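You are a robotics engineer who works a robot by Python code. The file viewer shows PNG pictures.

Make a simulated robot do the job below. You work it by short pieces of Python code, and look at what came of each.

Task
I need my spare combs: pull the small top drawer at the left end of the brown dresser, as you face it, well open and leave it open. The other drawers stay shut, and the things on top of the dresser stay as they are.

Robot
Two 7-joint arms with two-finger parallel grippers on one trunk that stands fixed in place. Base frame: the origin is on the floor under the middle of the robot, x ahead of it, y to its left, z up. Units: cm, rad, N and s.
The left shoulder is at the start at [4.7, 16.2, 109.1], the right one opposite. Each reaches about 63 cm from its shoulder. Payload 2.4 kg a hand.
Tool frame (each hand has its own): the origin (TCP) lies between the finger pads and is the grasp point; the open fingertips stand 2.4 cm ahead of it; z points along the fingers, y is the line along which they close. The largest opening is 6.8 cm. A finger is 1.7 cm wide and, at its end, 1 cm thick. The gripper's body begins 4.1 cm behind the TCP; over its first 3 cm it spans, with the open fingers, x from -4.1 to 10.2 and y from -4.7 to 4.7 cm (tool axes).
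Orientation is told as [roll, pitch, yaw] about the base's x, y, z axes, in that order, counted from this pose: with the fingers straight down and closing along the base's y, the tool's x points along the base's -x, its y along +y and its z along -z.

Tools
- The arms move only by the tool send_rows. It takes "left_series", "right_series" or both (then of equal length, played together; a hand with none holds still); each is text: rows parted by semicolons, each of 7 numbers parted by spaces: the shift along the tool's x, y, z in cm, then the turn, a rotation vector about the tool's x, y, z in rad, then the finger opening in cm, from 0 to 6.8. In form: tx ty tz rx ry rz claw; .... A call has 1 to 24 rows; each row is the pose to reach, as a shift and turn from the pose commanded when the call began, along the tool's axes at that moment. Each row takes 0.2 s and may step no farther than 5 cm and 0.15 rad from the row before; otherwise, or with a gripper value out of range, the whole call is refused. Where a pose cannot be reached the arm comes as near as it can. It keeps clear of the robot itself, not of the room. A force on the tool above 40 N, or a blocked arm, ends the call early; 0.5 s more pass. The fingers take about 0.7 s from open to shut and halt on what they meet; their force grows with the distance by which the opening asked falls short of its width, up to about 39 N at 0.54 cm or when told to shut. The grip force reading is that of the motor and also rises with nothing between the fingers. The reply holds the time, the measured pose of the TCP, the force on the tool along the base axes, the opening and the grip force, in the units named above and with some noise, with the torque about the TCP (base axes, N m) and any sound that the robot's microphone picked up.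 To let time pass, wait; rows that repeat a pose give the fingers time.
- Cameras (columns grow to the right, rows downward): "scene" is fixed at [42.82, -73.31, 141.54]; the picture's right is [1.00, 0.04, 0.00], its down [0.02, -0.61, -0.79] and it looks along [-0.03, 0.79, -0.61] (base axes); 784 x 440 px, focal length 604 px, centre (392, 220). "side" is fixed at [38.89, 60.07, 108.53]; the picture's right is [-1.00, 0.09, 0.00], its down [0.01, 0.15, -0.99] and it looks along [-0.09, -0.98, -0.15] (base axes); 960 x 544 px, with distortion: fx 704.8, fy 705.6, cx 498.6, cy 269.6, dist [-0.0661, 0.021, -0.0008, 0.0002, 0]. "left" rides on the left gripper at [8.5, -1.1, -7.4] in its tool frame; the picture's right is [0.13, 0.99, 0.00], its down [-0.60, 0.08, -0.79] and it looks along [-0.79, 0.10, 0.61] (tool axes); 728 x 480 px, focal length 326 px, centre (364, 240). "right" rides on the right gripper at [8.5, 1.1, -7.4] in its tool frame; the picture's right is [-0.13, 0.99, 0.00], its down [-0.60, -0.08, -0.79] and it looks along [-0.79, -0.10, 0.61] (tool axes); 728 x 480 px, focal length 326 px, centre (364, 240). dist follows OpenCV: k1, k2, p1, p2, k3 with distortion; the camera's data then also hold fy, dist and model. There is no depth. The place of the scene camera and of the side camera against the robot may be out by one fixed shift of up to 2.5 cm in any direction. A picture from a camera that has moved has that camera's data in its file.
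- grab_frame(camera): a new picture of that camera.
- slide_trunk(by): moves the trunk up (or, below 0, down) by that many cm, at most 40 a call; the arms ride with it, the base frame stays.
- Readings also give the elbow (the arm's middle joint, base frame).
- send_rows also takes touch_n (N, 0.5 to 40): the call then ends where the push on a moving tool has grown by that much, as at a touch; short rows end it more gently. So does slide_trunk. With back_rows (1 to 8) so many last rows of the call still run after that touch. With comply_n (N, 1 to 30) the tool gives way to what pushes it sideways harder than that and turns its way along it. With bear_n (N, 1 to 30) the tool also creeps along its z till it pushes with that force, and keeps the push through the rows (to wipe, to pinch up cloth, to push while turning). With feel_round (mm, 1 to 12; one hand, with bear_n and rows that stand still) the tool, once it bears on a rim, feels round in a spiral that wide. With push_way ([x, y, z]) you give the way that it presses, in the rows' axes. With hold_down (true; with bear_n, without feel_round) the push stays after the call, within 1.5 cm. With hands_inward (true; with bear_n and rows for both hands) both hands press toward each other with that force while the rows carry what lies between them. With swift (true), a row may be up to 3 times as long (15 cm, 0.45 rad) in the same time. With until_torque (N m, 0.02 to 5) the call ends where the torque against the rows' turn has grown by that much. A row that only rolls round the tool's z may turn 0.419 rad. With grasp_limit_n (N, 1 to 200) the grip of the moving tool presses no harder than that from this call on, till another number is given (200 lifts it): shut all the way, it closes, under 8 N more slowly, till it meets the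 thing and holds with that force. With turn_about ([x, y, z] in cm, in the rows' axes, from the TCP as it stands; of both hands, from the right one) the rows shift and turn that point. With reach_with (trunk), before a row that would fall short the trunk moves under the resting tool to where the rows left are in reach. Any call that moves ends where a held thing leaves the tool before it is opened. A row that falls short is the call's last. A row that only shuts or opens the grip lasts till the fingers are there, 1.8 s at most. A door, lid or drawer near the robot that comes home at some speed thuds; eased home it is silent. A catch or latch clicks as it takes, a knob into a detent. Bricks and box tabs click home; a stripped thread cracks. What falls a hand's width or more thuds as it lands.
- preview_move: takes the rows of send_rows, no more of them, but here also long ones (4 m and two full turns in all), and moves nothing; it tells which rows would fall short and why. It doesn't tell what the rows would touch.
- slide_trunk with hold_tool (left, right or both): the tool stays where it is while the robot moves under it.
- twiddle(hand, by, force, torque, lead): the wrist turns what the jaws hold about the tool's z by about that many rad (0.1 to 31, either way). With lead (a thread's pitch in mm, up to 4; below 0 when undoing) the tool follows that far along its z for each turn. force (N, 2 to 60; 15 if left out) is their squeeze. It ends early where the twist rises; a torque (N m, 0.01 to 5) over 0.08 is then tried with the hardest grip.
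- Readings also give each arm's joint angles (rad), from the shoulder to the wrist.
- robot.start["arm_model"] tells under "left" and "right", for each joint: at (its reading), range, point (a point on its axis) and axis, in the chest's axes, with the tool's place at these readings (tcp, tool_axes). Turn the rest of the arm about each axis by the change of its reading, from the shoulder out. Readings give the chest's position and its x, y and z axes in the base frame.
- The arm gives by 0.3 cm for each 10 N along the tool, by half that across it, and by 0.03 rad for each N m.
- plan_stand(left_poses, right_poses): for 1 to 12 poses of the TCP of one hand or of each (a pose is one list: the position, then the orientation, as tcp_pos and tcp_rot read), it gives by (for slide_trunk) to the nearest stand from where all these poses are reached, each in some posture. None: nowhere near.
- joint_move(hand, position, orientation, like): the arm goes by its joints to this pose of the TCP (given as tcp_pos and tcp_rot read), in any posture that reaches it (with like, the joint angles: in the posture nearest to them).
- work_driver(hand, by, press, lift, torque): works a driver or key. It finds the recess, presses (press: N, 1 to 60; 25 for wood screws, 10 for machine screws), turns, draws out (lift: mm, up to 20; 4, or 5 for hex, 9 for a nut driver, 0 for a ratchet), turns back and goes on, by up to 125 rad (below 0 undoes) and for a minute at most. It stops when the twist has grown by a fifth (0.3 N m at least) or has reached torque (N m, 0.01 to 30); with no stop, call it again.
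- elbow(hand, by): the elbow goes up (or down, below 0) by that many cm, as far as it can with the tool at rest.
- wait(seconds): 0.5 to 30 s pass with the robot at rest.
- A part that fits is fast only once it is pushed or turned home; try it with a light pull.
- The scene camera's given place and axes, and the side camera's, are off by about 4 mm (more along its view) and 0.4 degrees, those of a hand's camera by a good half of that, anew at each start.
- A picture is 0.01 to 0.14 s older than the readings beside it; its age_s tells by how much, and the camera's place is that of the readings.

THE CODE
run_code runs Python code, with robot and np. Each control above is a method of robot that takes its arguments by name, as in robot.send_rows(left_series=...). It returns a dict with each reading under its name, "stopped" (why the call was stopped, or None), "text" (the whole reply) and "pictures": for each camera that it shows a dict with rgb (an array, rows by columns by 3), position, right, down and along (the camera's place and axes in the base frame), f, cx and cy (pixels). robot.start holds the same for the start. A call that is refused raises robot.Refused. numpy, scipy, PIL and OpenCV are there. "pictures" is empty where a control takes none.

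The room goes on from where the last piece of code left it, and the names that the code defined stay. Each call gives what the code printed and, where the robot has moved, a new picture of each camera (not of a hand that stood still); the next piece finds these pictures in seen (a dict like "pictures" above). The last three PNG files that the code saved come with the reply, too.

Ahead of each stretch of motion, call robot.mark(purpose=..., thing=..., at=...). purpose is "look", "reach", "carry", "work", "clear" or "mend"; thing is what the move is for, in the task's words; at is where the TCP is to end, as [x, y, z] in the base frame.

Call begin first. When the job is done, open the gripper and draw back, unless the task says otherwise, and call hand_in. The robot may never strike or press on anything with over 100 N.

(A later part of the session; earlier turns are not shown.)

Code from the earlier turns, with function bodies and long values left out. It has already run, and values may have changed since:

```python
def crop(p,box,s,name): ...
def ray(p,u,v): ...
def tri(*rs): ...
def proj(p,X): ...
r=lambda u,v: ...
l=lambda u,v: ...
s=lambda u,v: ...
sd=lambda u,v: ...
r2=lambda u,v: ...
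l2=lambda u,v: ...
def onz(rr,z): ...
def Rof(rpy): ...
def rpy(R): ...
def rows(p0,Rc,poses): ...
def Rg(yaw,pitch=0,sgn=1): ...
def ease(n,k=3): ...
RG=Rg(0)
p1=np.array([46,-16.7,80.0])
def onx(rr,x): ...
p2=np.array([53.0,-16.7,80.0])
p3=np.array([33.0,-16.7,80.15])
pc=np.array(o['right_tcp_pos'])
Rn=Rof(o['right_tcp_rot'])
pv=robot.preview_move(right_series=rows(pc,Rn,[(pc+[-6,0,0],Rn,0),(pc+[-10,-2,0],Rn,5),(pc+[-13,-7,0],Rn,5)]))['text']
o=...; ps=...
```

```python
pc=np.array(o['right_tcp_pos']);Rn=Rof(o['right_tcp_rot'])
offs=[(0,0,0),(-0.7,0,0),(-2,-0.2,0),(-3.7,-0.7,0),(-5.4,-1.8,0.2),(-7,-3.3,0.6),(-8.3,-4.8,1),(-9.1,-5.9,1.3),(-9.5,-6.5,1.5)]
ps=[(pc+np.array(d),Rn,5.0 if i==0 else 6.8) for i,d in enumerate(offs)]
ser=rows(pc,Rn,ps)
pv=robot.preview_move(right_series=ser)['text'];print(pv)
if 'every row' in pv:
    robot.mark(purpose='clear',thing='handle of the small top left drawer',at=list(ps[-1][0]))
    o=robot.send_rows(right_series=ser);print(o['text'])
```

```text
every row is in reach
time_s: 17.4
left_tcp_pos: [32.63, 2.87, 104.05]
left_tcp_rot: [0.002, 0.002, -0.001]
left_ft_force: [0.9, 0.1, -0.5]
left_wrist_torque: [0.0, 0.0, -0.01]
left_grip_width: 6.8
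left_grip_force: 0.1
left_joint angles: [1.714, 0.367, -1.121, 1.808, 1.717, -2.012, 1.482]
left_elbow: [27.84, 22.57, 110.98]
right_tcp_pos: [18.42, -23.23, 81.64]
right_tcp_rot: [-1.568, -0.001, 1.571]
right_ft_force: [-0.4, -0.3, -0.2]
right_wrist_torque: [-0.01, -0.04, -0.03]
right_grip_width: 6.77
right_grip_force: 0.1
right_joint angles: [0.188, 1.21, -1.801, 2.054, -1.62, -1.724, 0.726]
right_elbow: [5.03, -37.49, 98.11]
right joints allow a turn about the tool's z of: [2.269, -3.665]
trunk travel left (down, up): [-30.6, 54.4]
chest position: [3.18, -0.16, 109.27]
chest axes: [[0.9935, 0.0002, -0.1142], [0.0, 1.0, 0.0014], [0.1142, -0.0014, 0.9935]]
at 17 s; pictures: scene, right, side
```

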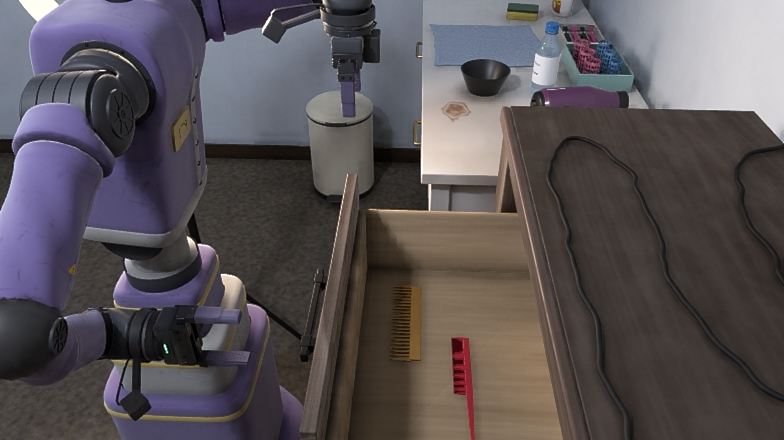

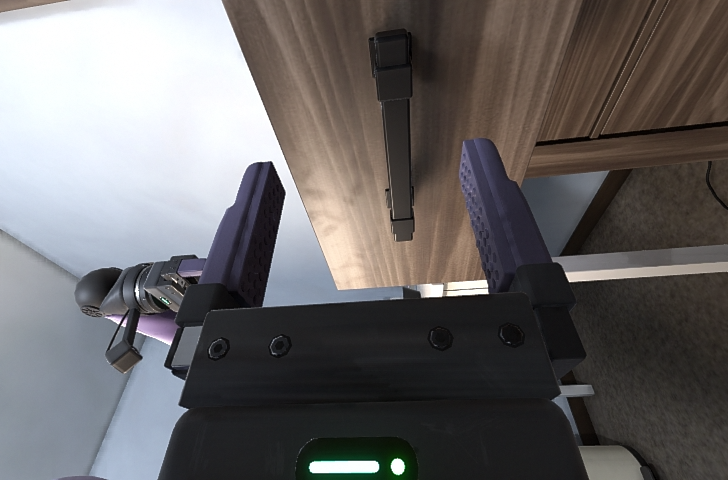

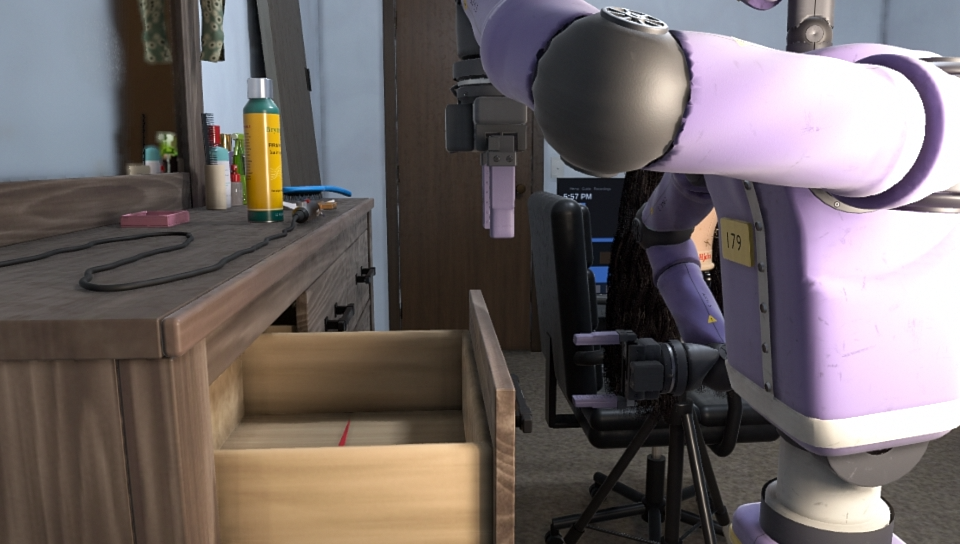

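Request:
hand_in()

```text
Handed in.
```

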